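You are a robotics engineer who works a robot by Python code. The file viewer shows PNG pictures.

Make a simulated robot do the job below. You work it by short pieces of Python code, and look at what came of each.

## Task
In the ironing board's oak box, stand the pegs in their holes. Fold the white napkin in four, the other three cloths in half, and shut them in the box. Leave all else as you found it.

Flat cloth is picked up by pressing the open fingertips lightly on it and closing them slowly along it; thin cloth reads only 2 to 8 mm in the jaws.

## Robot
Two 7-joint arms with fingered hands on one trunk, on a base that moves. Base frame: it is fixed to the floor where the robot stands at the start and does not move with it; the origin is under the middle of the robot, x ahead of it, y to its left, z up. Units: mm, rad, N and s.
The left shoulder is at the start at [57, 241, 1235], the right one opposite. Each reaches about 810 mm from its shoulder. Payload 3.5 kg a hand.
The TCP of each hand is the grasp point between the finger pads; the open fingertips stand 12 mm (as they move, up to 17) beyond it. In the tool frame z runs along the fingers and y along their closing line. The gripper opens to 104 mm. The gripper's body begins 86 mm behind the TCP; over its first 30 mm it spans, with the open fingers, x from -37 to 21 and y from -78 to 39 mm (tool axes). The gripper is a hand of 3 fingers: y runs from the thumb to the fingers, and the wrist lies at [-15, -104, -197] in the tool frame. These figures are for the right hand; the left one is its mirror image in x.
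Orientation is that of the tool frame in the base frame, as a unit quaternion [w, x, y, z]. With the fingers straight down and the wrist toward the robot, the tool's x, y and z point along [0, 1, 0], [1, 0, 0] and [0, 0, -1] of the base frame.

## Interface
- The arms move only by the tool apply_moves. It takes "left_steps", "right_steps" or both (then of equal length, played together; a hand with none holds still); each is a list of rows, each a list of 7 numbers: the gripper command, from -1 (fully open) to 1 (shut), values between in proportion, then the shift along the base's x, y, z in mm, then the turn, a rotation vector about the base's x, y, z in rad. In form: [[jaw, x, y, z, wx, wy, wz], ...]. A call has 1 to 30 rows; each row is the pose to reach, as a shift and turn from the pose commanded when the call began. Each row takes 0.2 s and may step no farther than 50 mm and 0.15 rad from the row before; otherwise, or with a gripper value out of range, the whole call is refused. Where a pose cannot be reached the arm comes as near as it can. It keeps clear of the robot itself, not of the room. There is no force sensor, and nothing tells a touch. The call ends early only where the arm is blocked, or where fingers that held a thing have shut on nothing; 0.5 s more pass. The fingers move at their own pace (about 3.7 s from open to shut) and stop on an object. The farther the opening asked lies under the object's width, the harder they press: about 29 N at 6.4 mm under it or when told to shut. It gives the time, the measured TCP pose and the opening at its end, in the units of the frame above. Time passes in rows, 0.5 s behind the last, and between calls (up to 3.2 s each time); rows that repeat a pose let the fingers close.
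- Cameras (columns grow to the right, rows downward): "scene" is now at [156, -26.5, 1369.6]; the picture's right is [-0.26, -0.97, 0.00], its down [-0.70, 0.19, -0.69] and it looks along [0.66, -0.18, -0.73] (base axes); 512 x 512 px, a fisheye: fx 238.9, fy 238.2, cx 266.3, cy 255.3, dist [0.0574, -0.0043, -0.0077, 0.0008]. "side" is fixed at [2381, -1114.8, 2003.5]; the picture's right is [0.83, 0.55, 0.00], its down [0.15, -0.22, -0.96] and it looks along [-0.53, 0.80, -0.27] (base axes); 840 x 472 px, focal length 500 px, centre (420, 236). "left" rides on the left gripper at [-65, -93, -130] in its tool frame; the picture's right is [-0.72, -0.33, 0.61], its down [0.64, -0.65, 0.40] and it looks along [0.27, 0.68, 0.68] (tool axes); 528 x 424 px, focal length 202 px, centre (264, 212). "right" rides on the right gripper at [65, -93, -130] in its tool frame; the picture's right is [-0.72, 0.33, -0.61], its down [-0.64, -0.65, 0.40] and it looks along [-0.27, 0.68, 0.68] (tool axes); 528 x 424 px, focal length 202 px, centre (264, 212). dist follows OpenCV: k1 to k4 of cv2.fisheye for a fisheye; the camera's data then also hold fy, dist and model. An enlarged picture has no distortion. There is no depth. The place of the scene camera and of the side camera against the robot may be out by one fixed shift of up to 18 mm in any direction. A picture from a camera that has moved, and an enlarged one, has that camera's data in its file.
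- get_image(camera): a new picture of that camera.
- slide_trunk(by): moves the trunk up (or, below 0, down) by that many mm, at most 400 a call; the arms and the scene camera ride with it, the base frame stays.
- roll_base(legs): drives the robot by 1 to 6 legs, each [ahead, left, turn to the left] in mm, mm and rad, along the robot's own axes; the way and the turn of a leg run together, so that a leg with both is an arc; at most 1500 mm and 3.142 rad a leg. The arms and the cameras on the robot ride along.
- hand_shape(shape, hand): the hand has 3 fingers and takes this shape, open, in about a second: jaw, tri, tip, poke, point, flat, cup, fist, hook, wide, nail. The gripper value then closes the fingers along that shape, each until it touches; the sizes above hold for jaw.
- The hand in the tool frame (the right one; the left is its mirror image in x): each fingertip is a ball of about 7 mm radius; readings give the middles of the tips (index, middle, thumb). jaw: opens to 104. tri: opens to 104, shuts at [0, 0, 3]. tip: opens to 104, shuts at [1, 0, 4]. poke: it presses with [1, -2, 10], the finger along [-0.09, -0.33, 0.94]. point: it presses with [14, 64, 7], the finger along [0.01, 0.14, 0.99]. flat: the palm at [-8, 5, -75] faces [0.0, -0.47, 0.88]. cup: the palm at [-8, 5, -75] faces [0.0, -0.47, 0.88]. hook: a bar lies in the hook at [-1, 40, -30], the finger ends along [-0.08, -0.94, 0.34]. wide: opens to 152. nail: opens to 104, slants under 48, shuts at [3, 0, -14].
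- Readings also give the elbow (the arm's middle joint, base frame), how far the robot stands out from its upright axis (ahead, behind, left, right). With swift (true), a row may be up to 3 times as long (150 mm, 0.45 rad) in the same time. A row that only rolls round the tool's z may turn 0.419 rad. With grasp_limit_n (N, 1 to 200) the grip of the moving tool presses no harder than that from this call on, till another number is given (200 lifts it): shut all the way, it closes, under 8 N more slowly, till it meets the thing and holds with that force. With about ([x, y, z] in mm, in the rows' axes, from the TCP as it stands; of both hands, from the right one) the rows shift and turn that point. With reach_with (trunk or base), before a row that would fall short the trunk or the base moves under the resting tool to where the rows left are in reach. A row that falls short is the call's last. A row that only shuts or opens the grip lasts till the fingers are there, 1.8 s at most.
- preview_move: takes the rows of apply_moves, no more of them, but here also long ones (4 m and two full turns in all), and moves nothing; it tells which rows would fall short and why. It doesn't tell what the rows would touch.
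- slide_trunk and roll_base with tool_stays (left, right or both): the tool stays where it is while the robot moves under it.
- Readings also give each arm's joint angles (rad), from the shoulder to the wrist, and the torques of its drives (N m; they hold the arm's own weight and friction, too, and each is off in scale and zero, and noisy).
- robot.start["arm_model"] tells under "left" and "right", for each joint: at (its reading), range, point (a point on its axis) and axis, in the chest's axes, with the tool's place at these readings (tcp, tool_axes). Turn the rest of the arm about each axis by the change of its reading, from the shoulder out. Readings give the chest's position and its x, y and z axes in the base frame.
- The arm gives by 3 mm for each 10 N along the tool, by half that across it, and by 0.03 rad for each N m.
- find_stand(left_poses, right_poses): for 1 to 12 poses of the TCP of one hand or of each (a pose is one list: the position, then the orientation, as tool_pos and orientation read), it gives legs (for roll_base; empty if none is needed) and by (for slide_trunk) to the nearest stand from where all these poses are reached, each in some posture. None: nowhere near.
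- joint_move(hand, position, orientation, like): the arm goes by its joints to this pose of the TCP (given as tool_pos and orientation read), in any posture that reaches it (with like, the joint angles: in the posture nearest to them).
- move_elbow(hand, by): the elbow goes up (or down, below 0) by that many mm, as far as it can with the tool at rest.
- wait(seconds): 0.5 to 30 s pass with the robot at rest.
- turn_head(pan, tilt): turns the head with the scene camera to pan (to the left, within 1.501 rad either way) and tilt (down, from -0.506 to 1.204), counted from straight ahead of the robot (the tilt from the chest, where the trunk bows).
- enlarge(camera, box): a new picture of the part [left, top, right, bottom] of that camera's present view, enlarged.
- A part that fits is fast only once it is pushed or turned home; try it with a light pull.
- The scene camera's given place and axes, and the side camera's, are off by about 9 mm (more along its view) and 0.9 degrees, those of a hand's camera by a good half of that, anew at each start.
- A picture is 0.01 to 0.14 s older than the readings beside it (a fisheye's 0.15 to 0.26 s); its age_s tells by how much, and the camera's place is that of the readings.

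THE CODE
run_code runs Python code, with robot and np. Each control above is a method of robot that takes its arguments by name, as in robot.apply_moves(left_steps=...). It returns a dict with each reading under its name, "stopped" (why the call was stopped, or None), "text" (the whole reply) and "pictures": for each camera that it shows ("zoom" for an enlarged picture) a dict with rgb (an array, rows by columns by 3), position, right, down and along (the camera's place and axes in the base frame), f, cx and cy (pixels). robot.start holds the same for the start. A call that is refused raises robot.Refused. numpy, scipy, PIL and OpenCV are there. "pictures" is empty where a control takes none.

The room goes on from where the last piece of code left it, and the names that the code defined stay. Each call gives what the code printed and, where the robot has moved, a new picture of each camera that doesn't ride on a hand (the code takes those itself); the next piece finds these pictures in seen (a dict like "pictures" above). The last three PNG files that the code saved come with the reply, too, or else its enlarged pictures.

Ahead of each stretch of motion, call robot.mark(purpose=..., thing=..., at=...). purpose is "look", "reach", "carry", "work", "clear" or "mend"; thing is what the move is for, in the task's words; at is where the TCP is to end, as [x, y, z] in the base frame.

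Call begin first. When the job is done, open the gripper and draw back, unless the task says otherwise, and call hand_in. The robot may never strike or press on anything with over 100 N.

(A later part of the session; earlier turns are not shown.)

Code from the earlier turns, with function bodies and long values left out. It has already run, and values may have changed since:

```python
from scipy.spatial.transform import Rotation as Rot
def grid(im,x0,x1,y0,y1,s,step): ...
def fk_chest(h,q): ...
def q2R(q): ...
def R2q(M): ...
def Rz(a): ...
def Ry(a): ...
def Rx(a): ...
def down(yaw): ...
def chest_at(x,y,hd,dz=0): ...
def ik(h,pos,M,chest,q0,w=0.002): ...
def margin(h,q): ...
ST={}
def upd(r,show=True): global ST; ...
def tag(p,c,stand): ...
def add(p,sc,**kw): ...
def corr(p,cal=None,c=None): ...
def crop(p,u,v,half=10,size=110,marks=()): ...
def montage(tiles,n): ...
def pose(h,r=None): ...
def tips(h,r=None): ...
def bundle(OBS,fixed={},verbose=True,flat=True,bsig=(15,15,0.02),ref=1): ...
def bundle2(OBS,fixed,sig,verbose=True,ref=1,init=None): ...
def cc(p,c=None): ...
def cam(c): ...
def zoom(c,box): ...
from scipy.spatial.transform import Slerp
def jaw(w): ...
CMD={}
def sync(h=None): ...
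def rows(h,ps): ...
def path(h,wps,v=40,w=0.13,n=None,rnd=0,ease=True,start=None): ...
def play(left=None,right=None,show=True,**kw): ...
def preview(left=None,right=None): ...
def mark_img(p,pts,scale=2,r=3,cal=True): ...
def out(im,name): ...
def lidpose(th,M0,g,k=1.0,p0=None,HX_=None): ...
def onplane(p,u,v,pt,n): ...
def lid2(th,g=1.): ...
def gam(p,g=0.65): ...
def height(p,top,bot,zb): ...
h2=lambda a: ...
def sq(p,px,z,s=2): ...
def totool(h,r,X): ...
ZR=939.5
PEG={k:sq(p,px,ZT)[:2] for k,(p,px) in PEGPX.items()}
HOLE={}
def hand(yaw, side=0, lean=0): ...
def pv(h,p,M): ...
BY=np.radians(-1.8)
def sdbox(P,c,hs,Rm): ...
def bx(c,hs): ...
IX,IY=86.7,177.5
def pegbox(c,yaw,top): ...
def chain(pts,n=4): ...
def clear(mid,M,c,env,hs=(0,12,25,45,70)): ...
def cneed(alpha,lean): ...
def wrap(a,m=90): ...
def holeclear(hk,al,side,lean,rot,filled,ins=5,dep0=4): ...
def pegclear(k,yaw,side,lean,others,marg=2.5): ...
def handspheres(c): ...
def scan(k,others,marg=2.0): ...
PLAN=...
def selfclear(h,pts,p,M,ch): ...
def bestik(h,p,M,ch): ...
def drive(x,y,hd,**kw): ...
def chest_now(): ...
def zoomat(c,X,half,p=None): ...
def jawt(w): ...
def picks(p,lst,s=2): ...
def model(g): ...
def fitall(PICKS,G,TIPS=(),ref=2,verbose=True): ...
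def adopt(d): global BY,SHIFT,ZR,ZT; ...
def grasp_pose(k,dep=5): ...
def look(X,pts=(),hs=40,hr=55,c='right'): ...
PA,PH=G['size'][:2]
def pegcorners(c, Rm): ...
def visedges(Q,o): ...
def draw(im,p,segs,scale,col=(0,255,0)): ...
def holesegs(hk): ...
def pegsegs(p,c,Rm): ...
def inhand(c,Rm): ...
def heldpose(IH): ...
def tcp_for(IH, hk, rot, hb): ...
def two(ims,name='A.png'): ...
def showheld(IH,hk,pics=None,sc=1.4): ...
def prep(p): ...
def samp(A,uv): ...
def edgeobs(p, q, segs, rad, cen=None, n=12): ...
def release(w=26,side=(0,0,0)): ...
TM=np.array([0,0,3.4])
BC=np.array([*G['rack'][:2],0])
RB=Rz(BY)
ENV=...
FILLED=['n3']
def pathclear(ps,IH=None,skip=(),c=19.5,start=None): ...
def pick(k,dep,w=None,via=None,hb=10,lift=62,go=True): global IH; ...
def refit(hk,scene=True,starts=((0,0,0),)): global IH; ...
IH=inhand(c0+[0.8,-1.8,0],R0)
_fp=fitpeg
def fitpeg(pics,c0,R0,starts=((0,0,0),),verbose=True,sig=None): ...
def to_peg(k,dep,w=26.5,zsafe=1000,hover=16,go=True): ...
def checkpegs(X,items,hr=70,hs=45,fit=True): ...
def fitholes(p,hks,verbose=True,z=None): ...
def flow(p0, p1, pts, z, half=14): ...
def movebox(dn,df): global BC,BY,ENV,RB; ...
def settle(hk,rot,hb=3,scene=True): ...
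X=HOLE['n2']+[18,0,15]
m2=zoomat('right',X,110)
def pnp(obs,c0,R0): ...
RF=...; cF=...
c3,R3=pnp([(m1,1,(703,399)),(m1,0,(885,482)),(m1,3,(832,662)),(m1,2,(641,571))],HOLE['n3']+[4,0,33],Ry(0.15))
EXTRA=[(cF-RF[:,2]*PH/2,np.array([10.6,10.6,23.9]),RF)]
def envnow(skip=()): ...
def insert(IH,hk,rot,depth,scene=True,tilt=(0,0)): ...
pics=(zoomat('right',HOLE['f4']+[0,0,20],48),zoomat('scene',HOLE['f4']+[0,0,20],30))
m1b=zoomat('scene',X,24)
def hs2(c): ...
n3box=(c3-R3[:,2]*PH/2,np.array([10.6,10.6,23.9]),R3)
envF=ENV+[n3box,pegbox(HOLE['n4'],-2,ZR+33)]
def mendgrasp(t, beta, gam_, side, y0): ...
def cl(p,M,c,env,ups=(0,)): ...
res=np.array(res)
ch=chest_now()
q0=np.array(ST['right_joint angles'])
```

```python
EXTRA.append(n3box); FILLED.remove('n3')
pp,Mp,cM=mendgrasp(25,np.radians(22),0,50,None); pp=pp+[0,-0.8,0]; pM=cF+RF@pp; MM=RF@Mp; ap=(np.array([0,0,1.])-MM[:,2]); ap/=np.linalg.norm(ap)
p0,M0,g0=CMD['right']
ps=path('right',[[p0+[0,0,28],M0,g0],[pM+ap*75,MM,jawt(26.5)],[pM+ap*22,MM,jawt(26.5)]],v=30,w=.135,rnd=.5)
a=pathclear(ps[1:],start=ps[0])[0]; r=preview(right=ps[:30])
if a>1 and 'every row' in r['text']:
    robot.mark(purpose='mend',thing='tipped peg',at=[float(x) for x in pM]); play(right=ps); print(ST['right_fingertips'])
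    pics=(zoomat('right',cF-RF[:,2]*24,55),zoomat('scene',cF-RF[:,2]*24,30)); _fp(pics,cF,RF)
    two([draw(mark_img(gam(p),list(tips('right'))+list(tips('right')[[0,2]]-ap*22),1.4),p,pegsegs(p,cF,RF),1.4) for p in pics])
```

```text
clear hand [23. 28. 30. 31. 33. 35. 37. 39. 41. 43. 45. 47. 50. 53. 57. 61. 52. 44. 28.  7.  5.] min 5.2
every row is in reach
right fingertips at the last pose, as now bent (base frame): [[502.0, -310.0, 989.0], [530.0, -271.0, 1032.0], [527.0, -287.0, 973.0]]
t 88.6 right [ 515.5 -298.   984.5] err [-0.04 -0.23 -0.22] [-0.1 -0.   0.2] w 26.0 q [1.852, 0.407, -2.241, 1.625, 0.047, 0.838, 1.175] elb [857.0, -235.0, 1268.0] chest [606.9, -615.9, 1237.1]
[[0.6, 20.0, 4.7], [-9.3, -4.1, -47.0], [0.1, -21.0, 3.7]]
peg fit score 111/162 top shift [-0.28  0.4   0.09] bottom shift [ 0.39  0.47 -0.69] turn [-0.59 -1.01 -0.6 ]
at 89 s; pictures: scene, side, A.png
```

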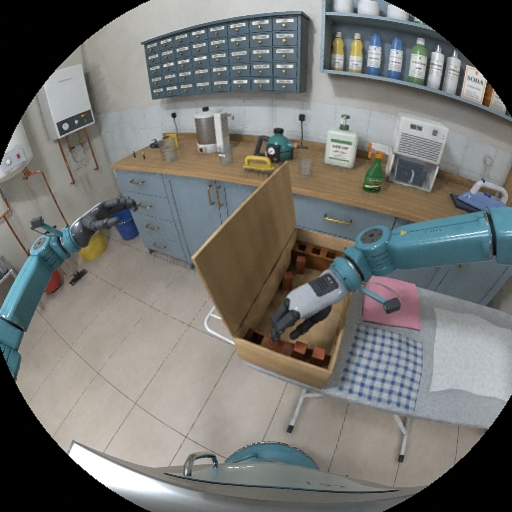

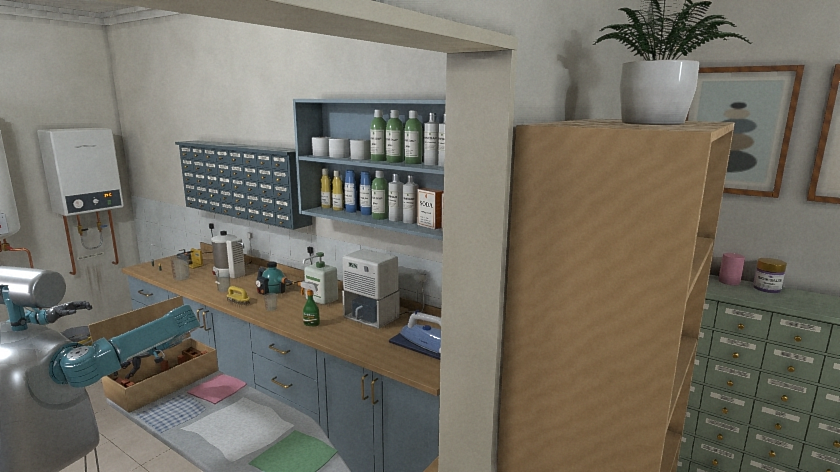

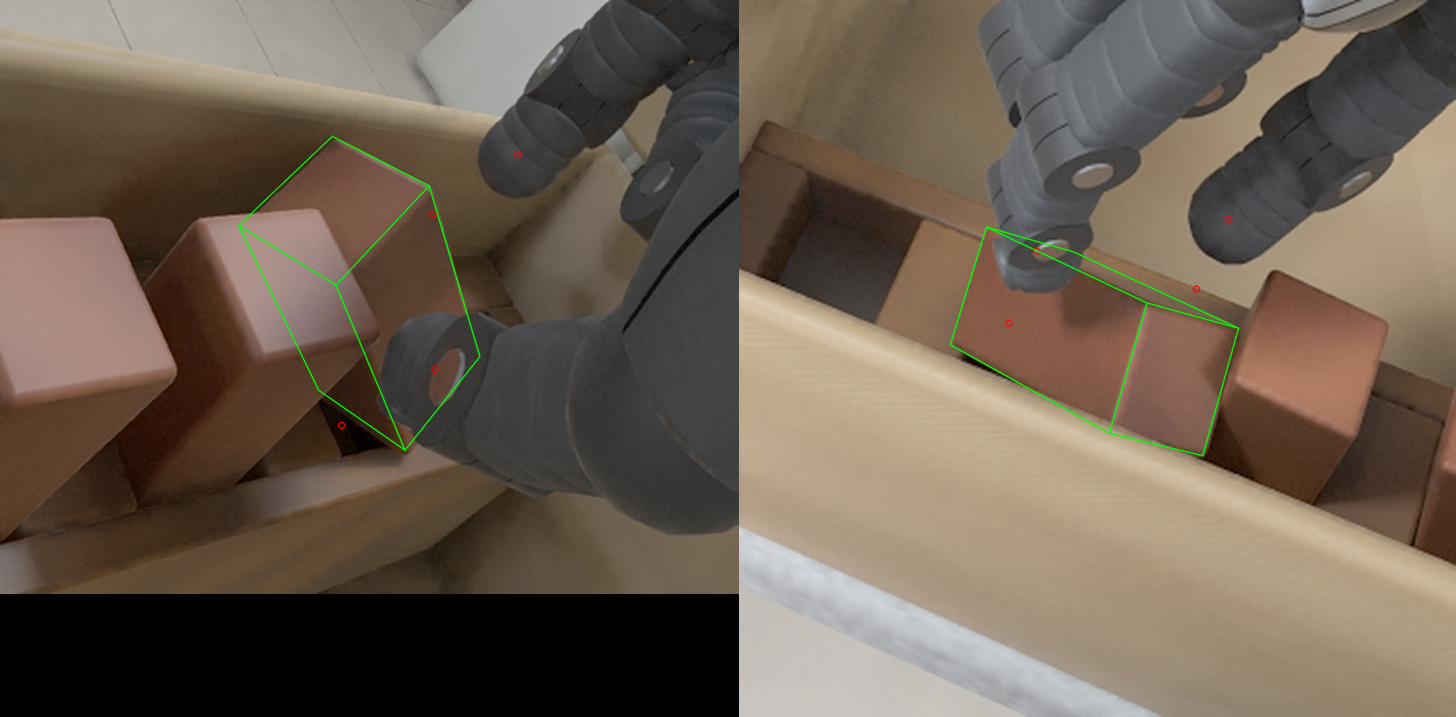

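```python
play(right=path('right',[[pM,MM,jawt(26.5)]],v=7),show=True)
play(right=[[pM,MM,1.]],grasp_limit_n=8); print(ST['right_fingertips'])
IH=inhand(cF,RF)
pics=(zoomat('right',cF-RF[:,2]*24,55),zoomat('scene',cF-RF[:,2]*24,30)); c,Rm=_fp(pics,cF,RF,starts=((0,0,0),(8,0,0),(-8,0,0),(0,-8,0),(0,0,8),(0,0,-8))); IH=inhand(c,Rm)
showheld(IH,None,pics);
```

```text
t 89.9 right [ 512.4 -300.9  962.9] err [ 0.4   0.43 -0.4 ] [-0.  0.  0.] w 26.0 q [1.798, 0.389, -2.241, 1.597, 0.037, 0.82, 1.147] elb [851.0, -233.0, 1253.0] chest [606.9, -615.8, 1237.1]
t 91.0 right [ 512.1 -301.   963.3] err [ 0.1   0.33 -0.  ] [-0.  0. -0.] w 19.3 q [1.798, 0.389, -2.241, 1.597, 0.037, 0.819, 1.148] elb [851.0, -233.0, 1253.0] chest [606.8, -615.9, 1237.1]
[[0.6, 17.1, 4.2], [-8.5, -2.7, -51.1], [0.4, -17.1, 3.2]]
peg fit score 106/143 top shift [-0.06  0.49 -0.03] bottom shift [0.18 1.34 0.21] turn [ 2.09 -0.65  0.27]
at 91 s; pictures: scene, side, A.png
```

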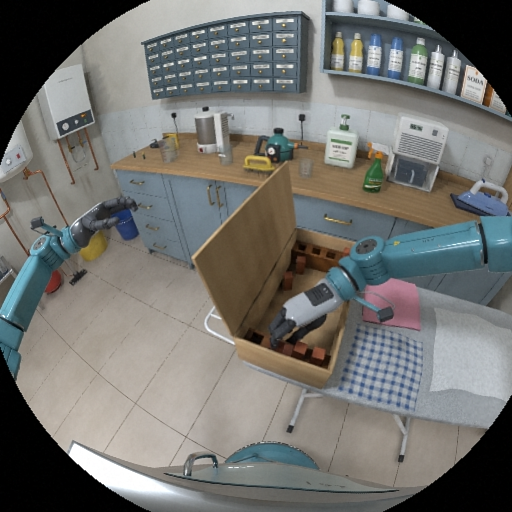

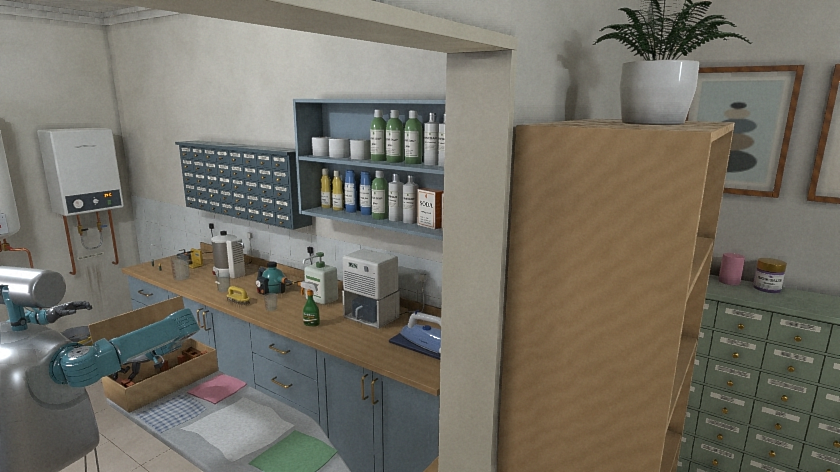

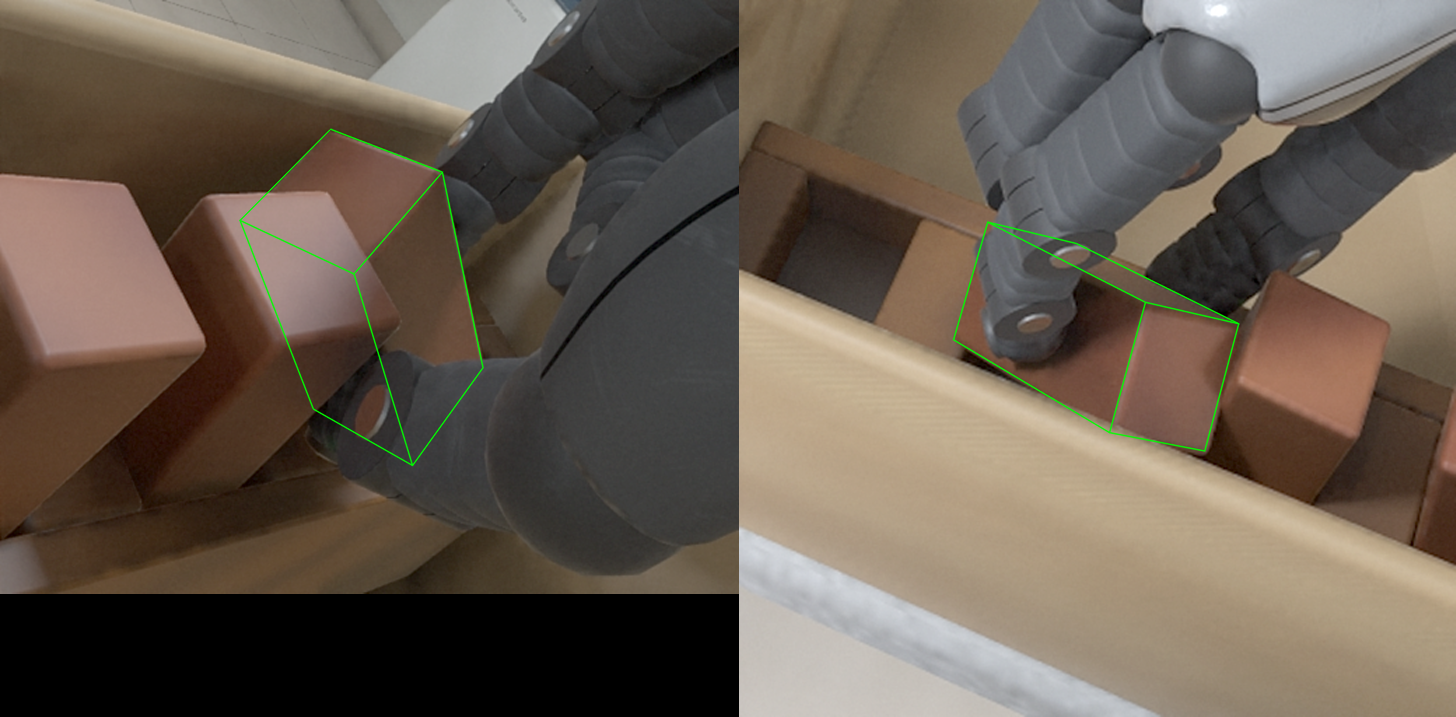

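```python
EXTRA.pop(0)
p2,M2=tcp_for(IH,'n2',200,7); sl=Slerp([0,1],Rot.from_matrix([MM,M2]))
ps=path('right',[[pM+[-4,4,14],MM,1.],[(pM+p2)/2+[-4,4,13],sl(.5).as_matrix(),1.],[p2+[0,0,4],M2,1.],[p2,M2,1.]],v=7,w=.12,rnd=.4)
a=pathclear(ps,IH,c=17); r=preview(right=ps)
if a[0]>1 and 'every row' in r['text']:
    robot.mark(purpose='mend',thing='tipped peg',at=[float(x) for x in p2-[0,0,17]]); play(right=ps); print(ST['right_fingertips'])
    c0,R0=heldpose(IH); X=c0-R0[:,2]*PH*.6; pics=(zoomat('right',X,55),zoomat('scene',X,30))
    c,Rm=_fp(pics,c0,R0,starts=((0,0,0),(8,0,0),(-8,0,0),(0,-8,0),(0,8,0),(0,0,8),(0,0,-8))); IH=inhand(c,Rm); print('foot',c-Rm[:,2]*PH-HOLE['n2']); showheld(IH,'n2',pics)
```

```text
clear hand [ 4.  7. 10. 11. 12. 13. 14. 14. 14. 13. 14. 13. 13.] min 4.0
clear peg  [-6. -0.  5.  6.  7.  7.  8.  9.  9.  9. 10.  9.  7.] min -6.9
every row is in reach
right fingertips at the last pose, as now bent (base frame): [[484.0, -299.0, 970.0], [492.0, -248.0, 998.0], [517.0, -290.0, 970.0]]
t 94.1 right [ 499.4 -292.3  971.7] err [ 0.17  0.21 -0.31] [-0.1  0.3 -0.4] w 19.1 q [1.635, 0.152, -2.107, 1.079, -0.188, 1.255, 2.278] elb [777.0, -239.0, 1208.0] chest [607.1, -615.7, 1237.0]
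[[0.6, 17.1, 4.2], [-7.8, -1.7, -58.7], [0.4, -17.1, 3.2]]
peg fit score 144/184 top shift [ 0.45 -0.54  0.4 ] bottom shift [ 0.33 -0.41  0.4 ] turn [0.18 0.14 3.22]
foot [ 0.31 -0.24  7.1 ]
at 94 s; pictures: scene, side, A.png
```

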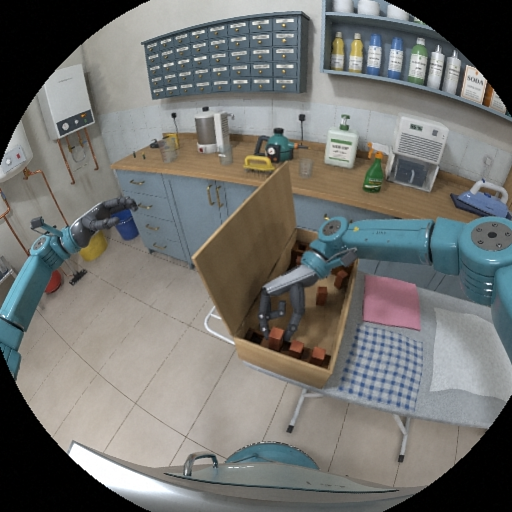

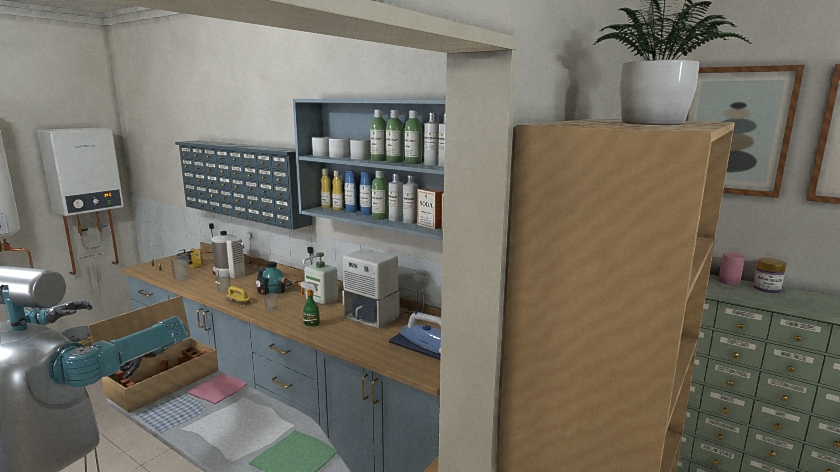

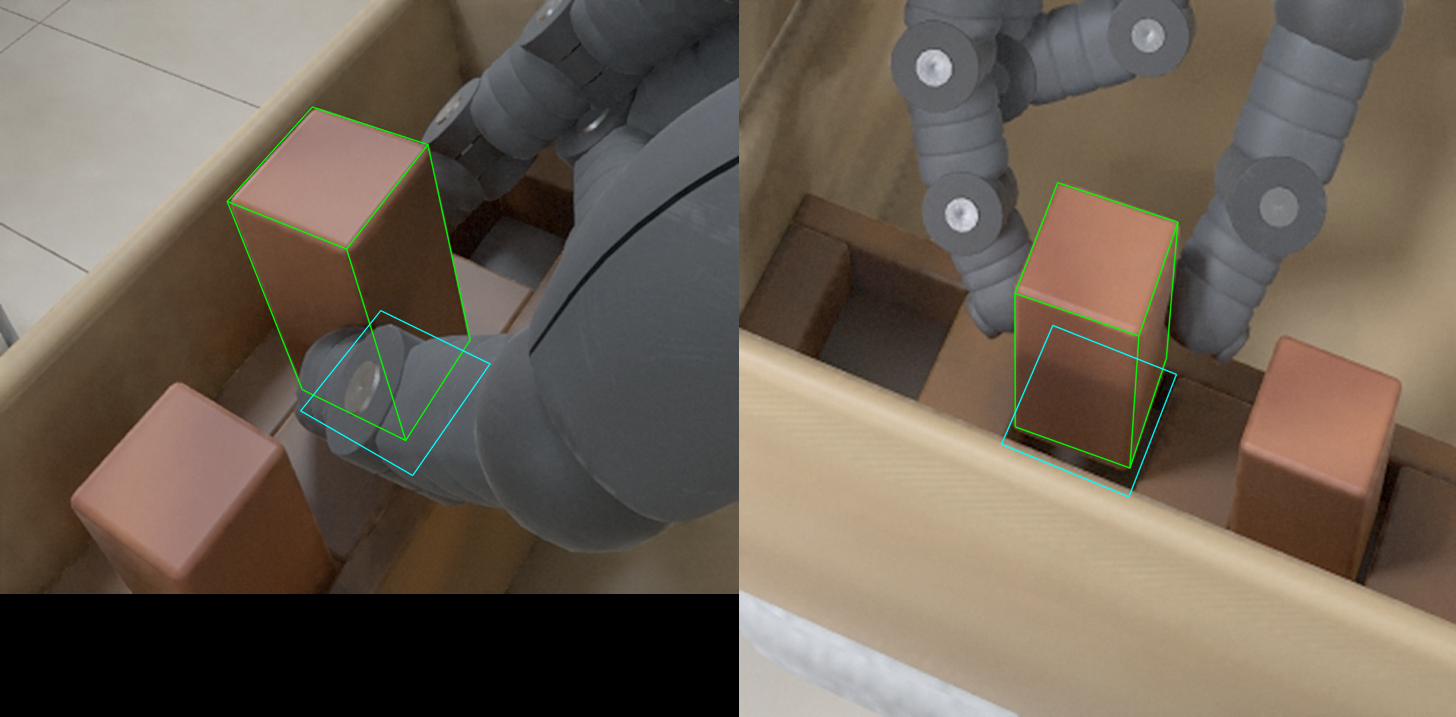

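```python
EXTRA.clear(); FILLED.append('n3')
_mark=robot.mark
def insert2(hk,rot,depth,purpose='carry',**kw):
    class R_:
        pass
    return insert(IH,hk,rot,depth,**kw)
p1,M1=tcp_for(IH,'n2',200,2.5); p2,_=tcp_for(IH,'n2',200,-12.5)
robot.mark(purpose='mend',thing='tipped peg',at=[float(x) for x in p2])
play(right=[[p1+(p2-p1)*t,M1,1.] for t in(0,.25,.5,.75,.93,1)])
c0,R0=heldpose(IH); X=c0-R0[:,2]*PH*.5; pics=(zoomat('right',X,55),zoomat('scene',X,30)); c,Rm=fitpeg(pics,c0,R0)
if np.linalg.norm(c-c0)<1.5 and pose('right')[0][2]-p2[2]<1:
    release(26); FILLED.append('n2')
    p0,M0,g0=CMD['right']; p,M=grasp_pose('D',3)
    ps=path('right',[[p0+[0,24,20],M0,g0],[np.r_[p[:2]+[-8,-25],985],M,jawt(26.5)],[p+[0,0,16],M,jawt(26.5)]],v=25,w=.135,rnd=.45)
    a=pathclear(ps); r=preview(right=ps)
    if a[0]>1 and 'every row' in r['text']:
        robot.mark(purpose='reach',thing='peg',at=[float(x) for x in p]); play(right=ps)
        checkpegs([520,-230,950],['D','n2','n3','n4'],hr=110,hs=65,fit=False); fitholes(zoomat('scene',[520,-270,935],55),['n1'])
        fitpeg([zoomat('right',PEG['D'][0],55)],PEG['D'][0],Rz(np.radians(PEG['D'][1])))
else: showheld(IH,'n2',pics)
```

```text
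t 95.6 right [ 499.3 -291.8  952. ] err [-0.05  0.19 -0.08] [-0.   0.3 -0.1] w 19.1 q [1.599, 0.169, -2.114, 1.087, -0.188, 1.197, 2.267] elb [783.0, -239.0, 1197.0] chest [606.9, -615.8, 1237.0]
peg fit score 134/182 top shift [0.06 0.3  0.41] bottom shift [0.22 0.96 0.41] turn [ 0.79 -0.19 -0.05]
clear hand [ 2.  9. 20. 31. 36. 42. 48. 48. 46. 46. 45. 45. 42. 40. 29. 13.  9.] min 1.6
right hand would fall short: row 12, 13 (row 12: joint 3, 7 at its end (1 is at the shoulder); short by 12.0 mm and 0.175 rad; another posture of the arm reaches the last pose; with reach_with the robot looks for a place from which the rows are in reach)
right fingertips at the last pose, as now bent (base frame): [[551.0, -106.0, 947.0], [584.0, -124.0, 994.0], [563.0, -145.0, 947.0]]
at 97 s; pictures: scene, side, 240_zoom.png, 242_zoom.png
```

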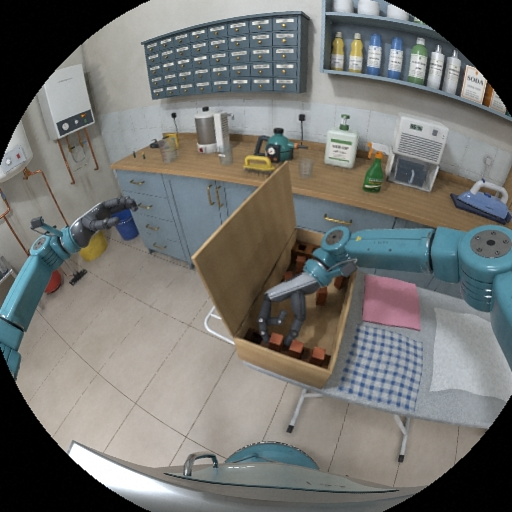

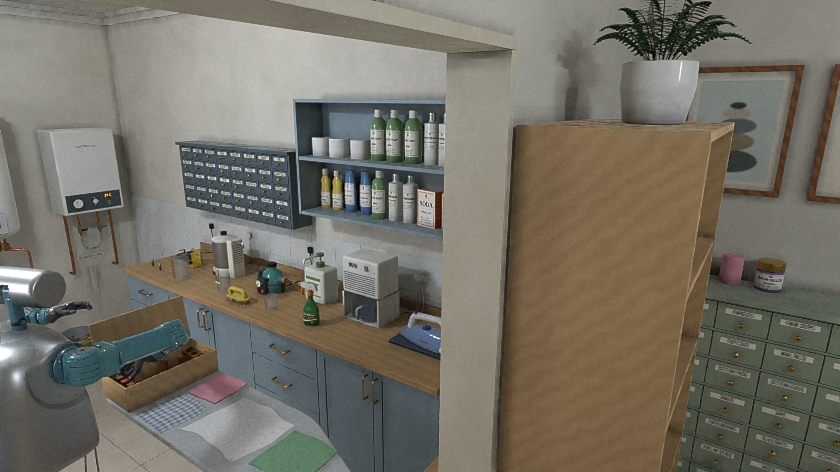

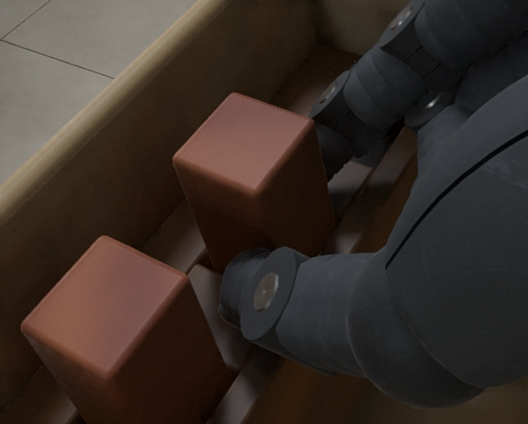

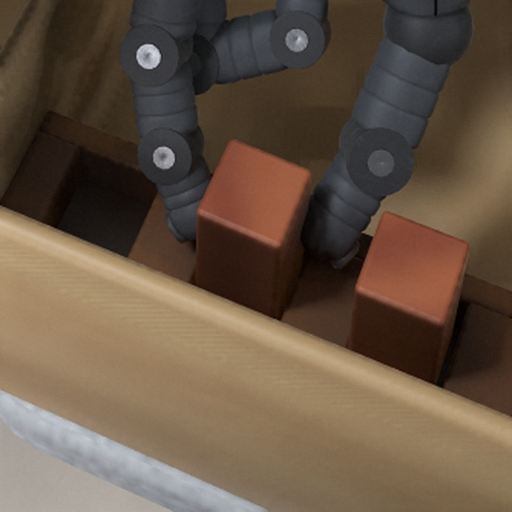

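```python
def jpath(h,pa,Ma,qa,pb,Mb,qb,g,n=6,straight=True):
    ch=chest_now(); qa,_,_,_=ik(h,pa,Ma,ch,np.array(qa)); qb,e,_,_=ik(h,pb,Mb,ch,np.array(qb)); o=[]
    for t in np.linspace(0,1,n+1):
        p,M,_=fk_chest(h,qa+(qb-qa)*t); o.append([np.array(pa)+(np.array(pb)-pa)*t if straight else ch[1]@p+ch[0],ch[1]@M,g])
    o[0][:2]=pa,Ma; o[-1][:2]=pb,Mb; return o
p0,M0,g0=CMD['right']; p,M=grasp_pose('D',3)
wp=jpath('right',p0+[0,24,20],M0,ST['right_joint angles'],np.r_[p[:2]+[-5,-15],980],M,[1.74,0.41,-2.06,1.88,0.7,-0.67,1.77],jawt(26.5))
ps=path('right',wp+[[p+[0,0,16],M,jawt(26.5)]],v=25,w=.135,rnd=.45)
a=pathclear(ps); r=preview(right=ps)
if a[0]>1 and 'every row' in r['text']:
    robot.mark(purpose='reach',thing='peg',at=[float(x) for x in p]); play(right=ps)
    checkpegs([520,-230,950],['D','n2','n3','n4'],hr=110,hs=65,fit=False); fitholes(zoomat('scene',[520,-270,935],55),['n1'])
    fitpeg([zoomat('right',PEG['D'][0],55)],PEG['D'][0],Rz(np.radians(PEG['D'][1])))
```

```text
clear hand [ 2.  9. 20. 30. 27. 26. 28. 28. 25. 25. 26. 29. 32. 36. 36. 30. 14.  9.] min 1.6
every row is in reach
right fingertips at the last pose, as now bent (base frame): [[551.0, -106.0, 947.0], [584.0, -124.0, 994.0], [563.0, -145.0, 947.0]]
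t 101.1 right [ 557.6 -124.4  951.2] err [0.43 0.97 0.45] [ 0.  -0.   0.3] w 28.1 q [1.92, 0.536, -2.248, 1.892, 0.705, -0.672, 2.026] elb [896.0, -242.0, 1284.0] chest [606.8, -615.6, 1237.3]
holes ['n1'] scene shift [-0.29  0.54] inliers 36 / 36
peg fit score 45/64 top shift [-2.11 -0.41 -0.  ] bottom shift [-0.57 -0.62  0.02] turn [-0.19 -1.85 -3.47]
at 101 s; pictures: scene, side, A.png
```

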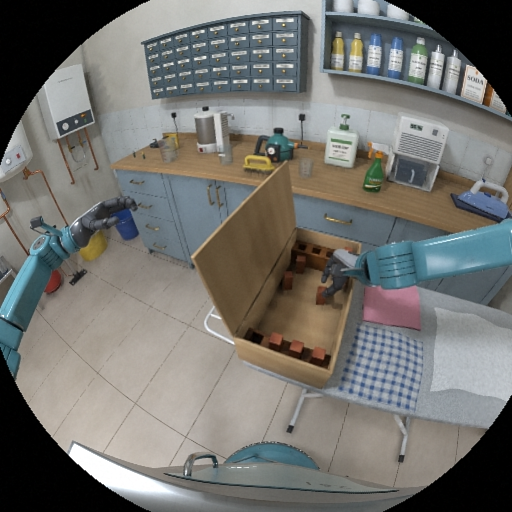

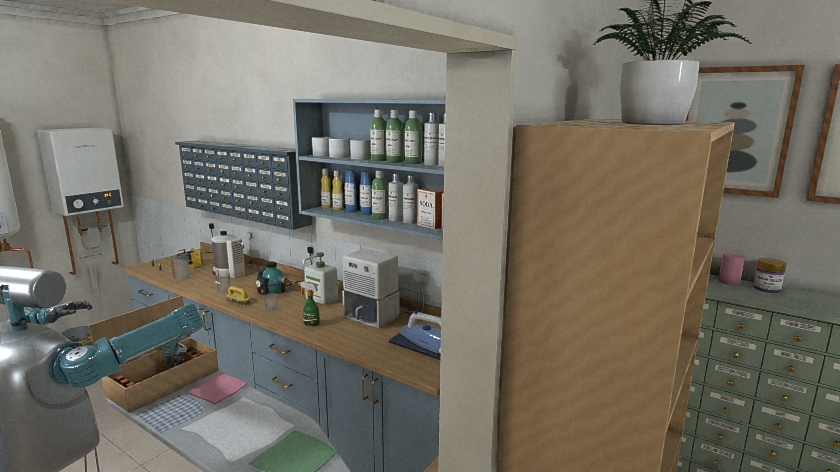

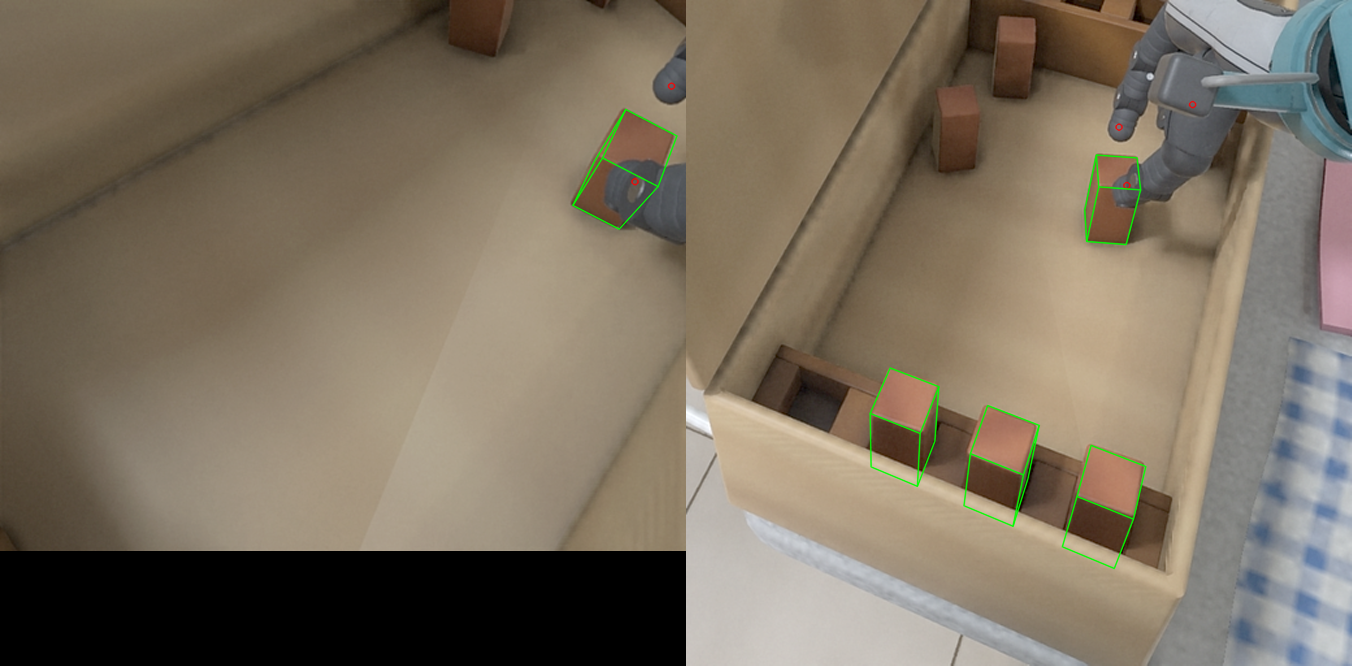

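```python
PEG['D']=(PEG['D'][0]+[-0.5,-0.3,0],PEG['D'][1])
if pick('D',3,via=[462,-250],lift=62):
    pics=refit('n1'); c,Rm=heldpose(IH)
```

```text
clear hand [23. 21. 20. 19.] min 18.6
clear hand [22. 30. 39. 51. 63. 74. 63. 51. 40. 28. 22. 21. 16. 11.] min 11.3
clear peg  [45. 45. 45. 51. 58. 61. 59. 46. 33. 21. 14. 13. 13. 10.] min 9.8
t 103.4 right [ 556.8 -125.6  934.5] err [ 0.13  0.07 -0.25] [0.1 0.  0.3] w 20.0 q [1.829, 0.553, -2.189, 1.871, 0.661, -0.702, 1.998] elb [899.0, -240.0, 1261.0] chest [606.9, -616.0, 1237.7]
[[0.1, 15.8, 3.6], [-9.4, -3.3, -53.4], [-0.6, -16.1, 3.0]]
t 106.6 right [ 459.2 -299.6  995.9] err [0.1  0.23 0.14] [ 0.3  0.  -0. ] w 18.6 q [1.792, 0.059, -1.874, 2.143, 0.843, -1.574, 2.601] elb [748.0, -246.0, 1263.0] chest [607.1, -616.1, 1237.8]
peg fit score 70/88 top shift [-0.8  -2.5   3.08] bottom shift [-0.59 -2.65  3.08] turn [-0.18 -0.24  0.07]
foot vs hole [-0.71 -2.29 13.47]
at 107 s; pictures: scene, side, A.png
```

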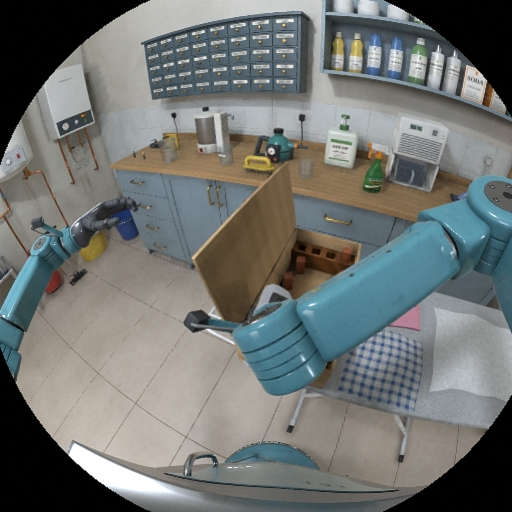

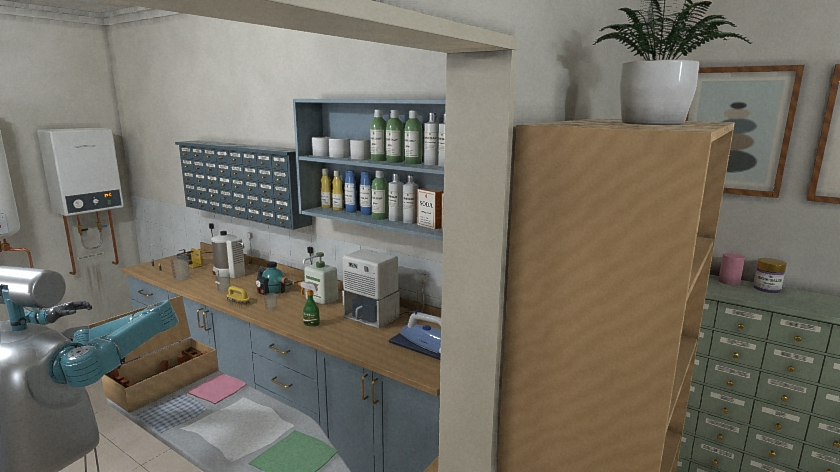

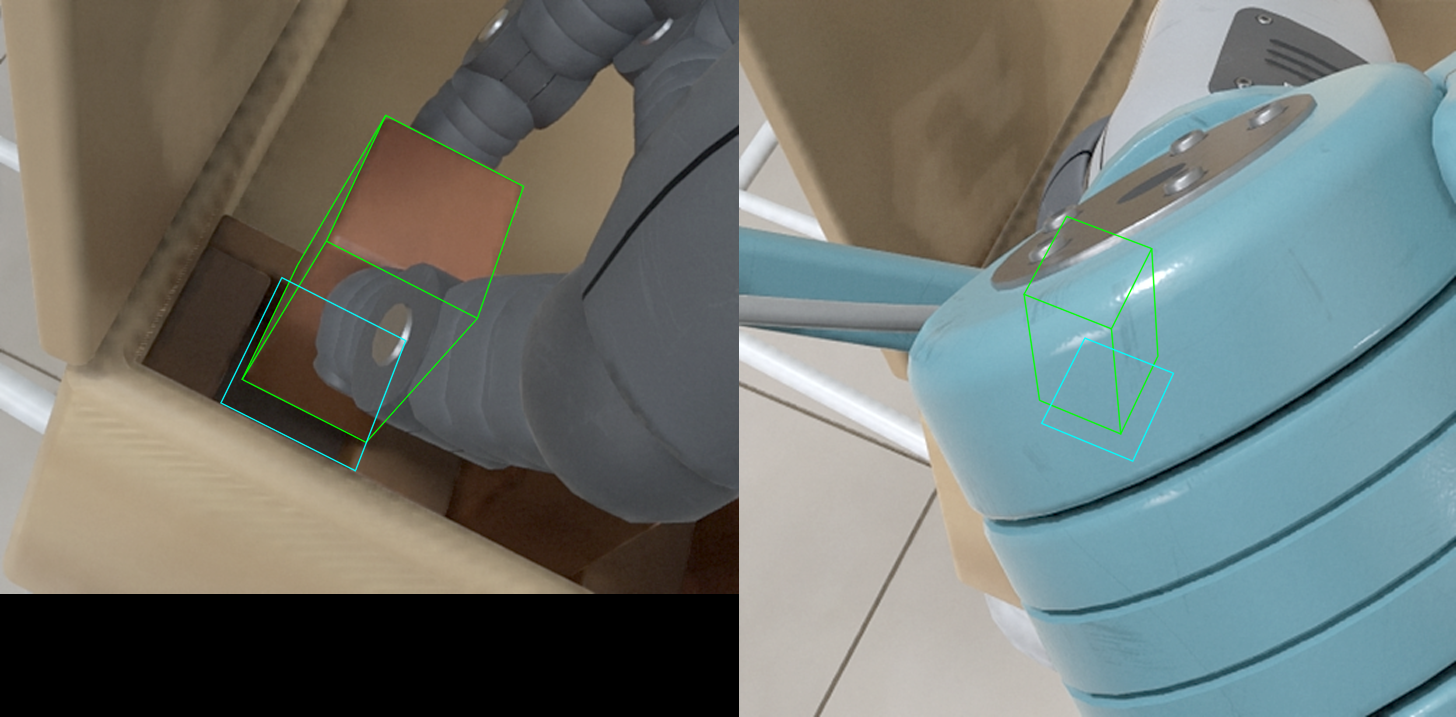

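```python
pD,MD=grasp_pose('D',3); pD=np.array([556.8,-125.6,934.5]); IH=(MD.T@(PEG['D'][0]-pD),MD.T@Rz(np.radians(PEG['D'][1])))
c,Rm=fitpeg(pics[:1],*heldpose(IH)); IH=inhand(c,Rm); print('foot',c-Rm[:,2]*PH-HOLE['n1'])
z=zoomat('right',HOLE['n1'],35); im=mark_img(gam(z,.42),[],2)
pts=np.array([s[0] for s in holesegs('n1')]+[BC+RB@np.array([-IX,-IY+46,ZR]),BC+RB@np.array([-IX,-IY+46-7,ZR])]); out(mark_img(gam(z,.42),list(pts)+list(pegcorners(c,Rm)),2),'A.png')
```

```text
peg fit score 60/87 top shift [-0.43 -0.24  0.  ] bottom shift [-0.45 -1.54  0.01] turn [-1.56  0.02 -0.32]
foot [-0.54 -1.09 10.41]
at 107 s; pictures: A.png
```

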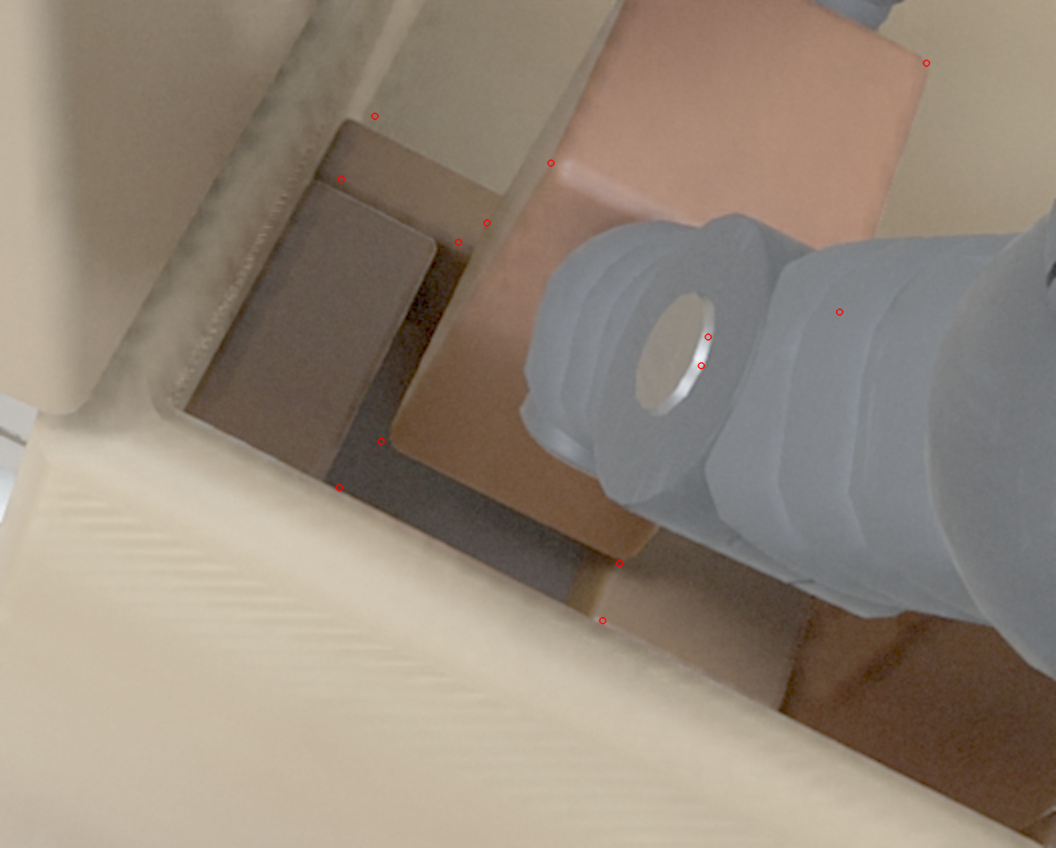

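```python
HOLE['n1']=HOLE['n1']+[-1.2,-0.9,0]; IH=inhand(c+[0.4,0.3,0],Rm)
ok=insert(IH,'n1',90,8,scene=False,tilt=(0,5)); print(ok)
z=zoomat('right',HOLE['n1']+[0,0,15],45); out(mark_img(gam(z,.45),[],1.6),'A.png')
```

```text
t 107.9 right [ 458.1 -296.7  977.7] err [0.09 0.41 0.34] [0.3 0.  0.2] w 18.6 q [1.703, 0.103, -1.845, 2.11, 0.813, -1.548, 2.522] elb [760.0, -241.0, 1235.0] chest [606.8, -615.6, 1236.0]
peg fit score 57/87 top shift [-0.33 -0.37  0.01] bottom shift [-0.13 -0.03 -0.02] turn [ 0.41 -0.28 -0.37]
foot vs hole [-0.1   0.14 -7.67]
True
at 108 s; pictures: scene, side, A.png
```

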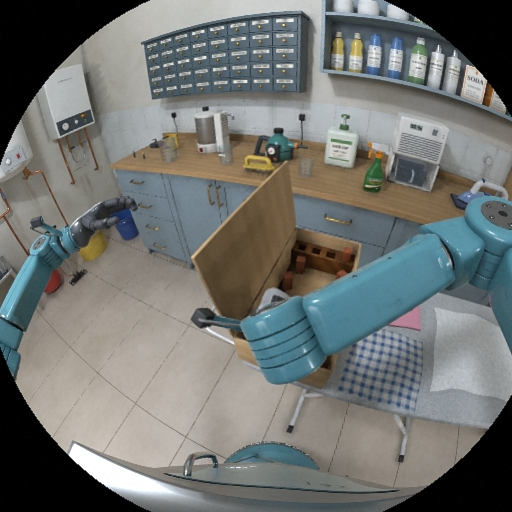

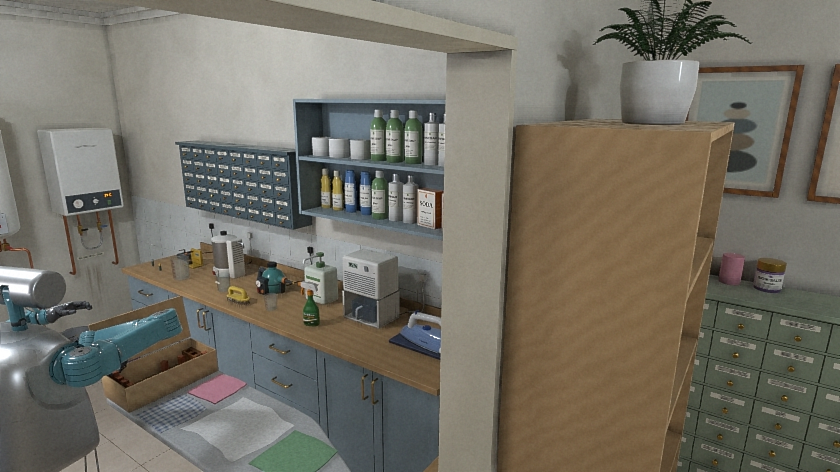

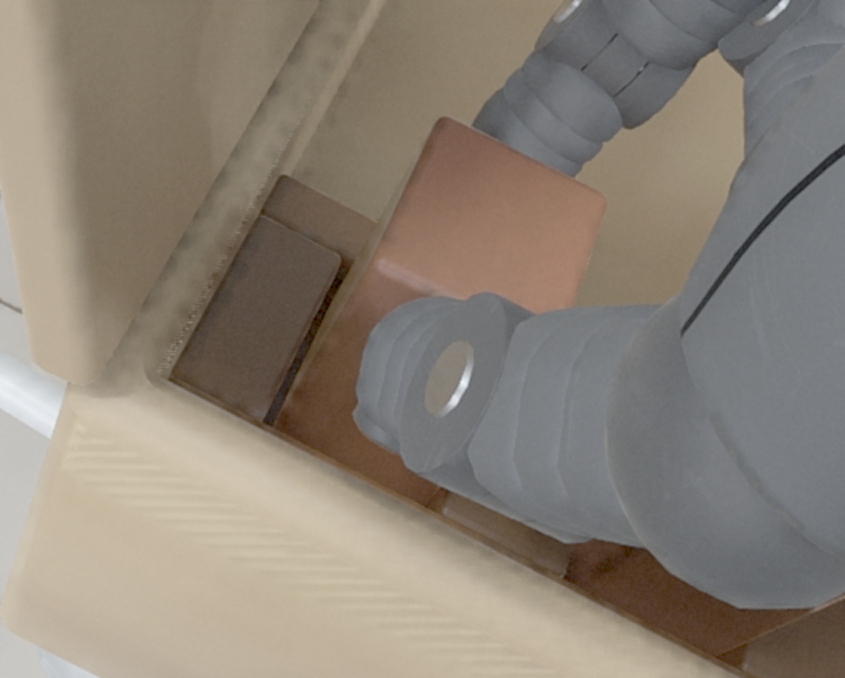

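```python
release(23.5); FILLED.append('n1')
PLAN['C']=(114,29,0,'f1',90)
if to_peg('C',3,w=26,zsafe=1003):
    checkpegs([490,-200,950],['C','n1','n2','n3','n4'],hr=110,hs=72,fit=False); fitholes(zoomat('scene',[530,-50,935],43),['f1','f2'])
    fitpeg([zoomat('right',PEG['C'][0],55),zoomat('scene',PEG['C'][0],30)],PEG['C'][0],Rz(np.radians(PEG['C'][1])))
```

```text
clear hand [19. 18. 17. 15. 14. 13. 11.  6.  6.  6.] min 5.7
clear hand [5.] min 5.5
t 111.7 right [ 464.4 -107.1  950.5] err [-0.26 -0.08 -0.03] [ 0.4  0.3 -0.2] w 25.3 q [1.639, 0.426, -1.922, 1.55, 0.935, -0.522, 1.576] elb [858.0, -233.0, 1215.0] chest [606.8, -615.8, 1237.0]
[[-0.1, 19.8, 4.2], [-10.1, -4.4, -47.2], [0.1, -21.3, 2.8]] 25.3
holes ['f1', 'f2'] scene shift [ 1.61 -1.22] inliers 56 / 62
peg fit score 112/152 top shift [-0.43 -2.16  1.97] bottom shift [-0.07 -1.68  1.97] turn [ 0.57 -0.43  0.42]
at 112 s; pictures: scene, side, A.png
```

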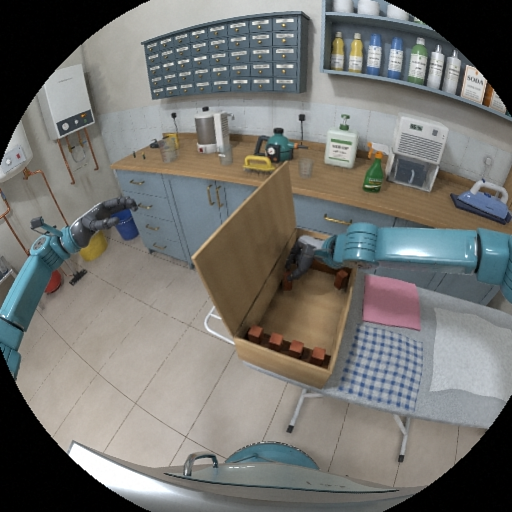

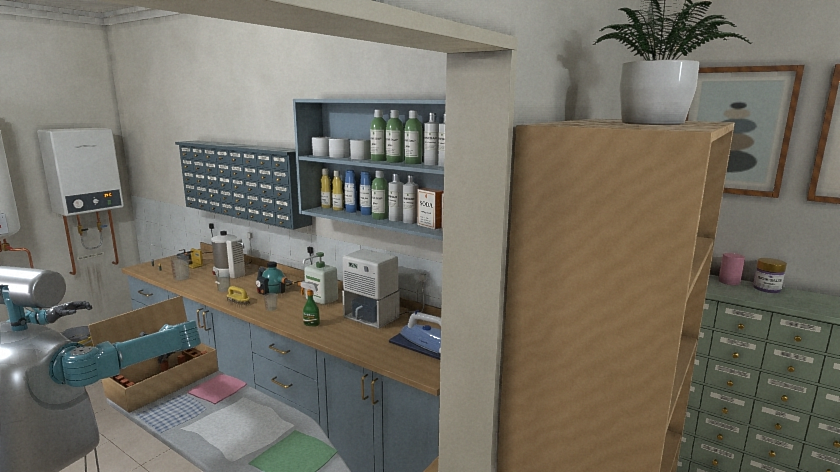

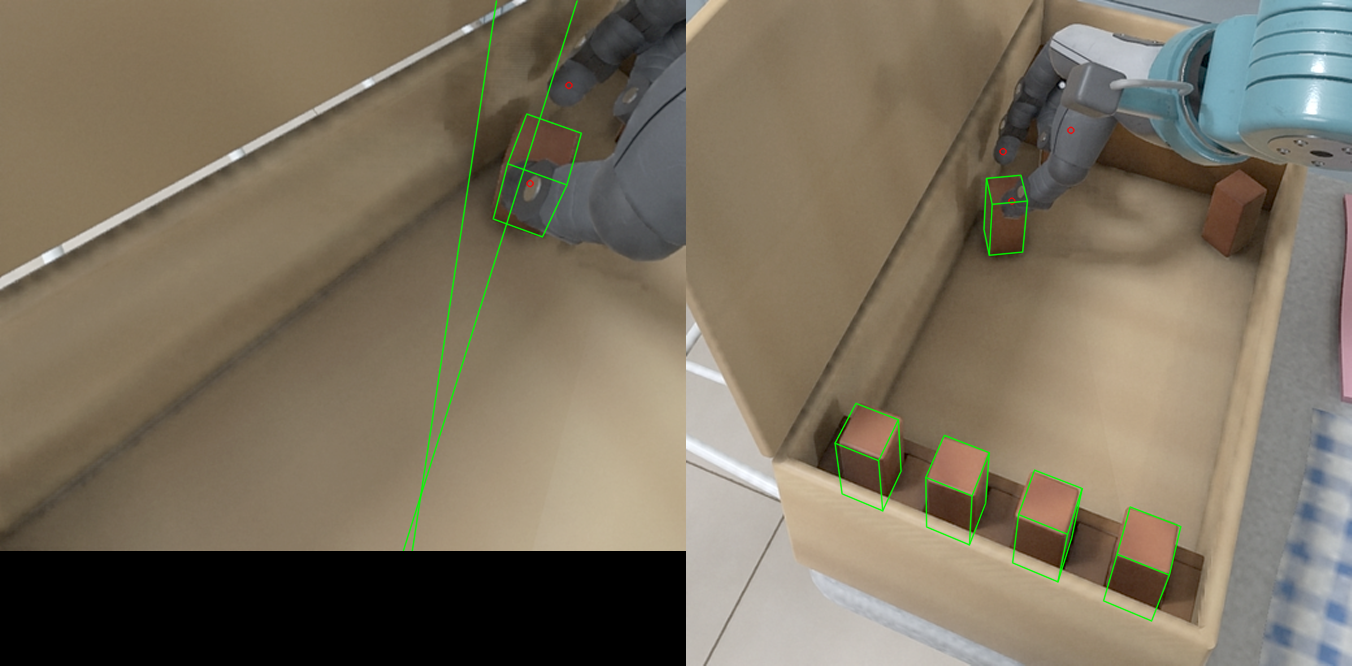

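```python
PEG['C']=(PEG['C'][0]+[-0.3,-0.4,0],PEG['C'][1])
def refit(hk,scene=True,starts=((0,0,0),),sig=None):
    global IH
    c0,R0=heldpose(IH); X=c0-R0[:,2]*PH*.6; pics=(zoomat('right',X,48),zoomat('scene',X,30))
    c,Rm=fitpeg(pics if scene else pics[:1],c0,R0,starts,sig=sig or (3,3,.02,.1,.1,.3)); IH=inhand(c,Rm); print('foot vs hole',c-Rm[:,2]*PH-HOLE[hk]); showheld(IH,hk,pics); return pics
if pick('C',3,lift=64):
    pics=refit('f1'); fitholes(zoomat('scene',[530,-50,935],43),['f2','f3']); fitholes(zoomat('right',HOLE['f2'],70),['f2'])
```

```text
clear hand [6. 6. 5. 5.] min 5.4
clear hand [ 7.  7.  7. 12. 15. 17. 19. 21. 17. 12.] min 6.5
clear peg  [ 8.  8.  8.  8.  9. 10. 11. 12. 13. 10.] min 7.7
t 114.2 right [ 464.6 -107.3  934.1] err [ 0.24  0.12 -0.43] [ 0.2  0.3 -0.2] w 19.1 q [1.597, 0.419, -1.916, 1.525, 0.894, -0.51, 1.587] elb [856.0, -234.0, 1203.0] chest [606.9, -615.8, 1237.0]
[[-0.6, 14.4, 3.8], [-8.0, -3.3, -53.0], [0.3, -17.4, 3.0]]
t 116.7 right [469.7   1.3 994.9] err [-0.38  0.19 -0.64] [ 0.4  0.2 -0.2] w 19.1 q [1.688, 0.276, -1.866, 1.255, 0.929, -0.799, 1.89] elb [812.0, -233.0, 1231.0] chest [606.9, -615.9, 1237.4]
peg fit score 83/128 top shift [-0.32 -0.49 -0.01] bottom shift [ 1.94 -1.75  0.06] turn [-1.52 -2.71  0.33]
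foot vs hole [ 1.21 -1.55  9.85]
holes ['f2', 'f3'] scene shift [ 0.18 -0.34] inliers 89 / 96
holes ['f2'] right shift [-1.16  0.02] inliers 29 / 31
at 117 s; pictures: scene, side, A.png
```

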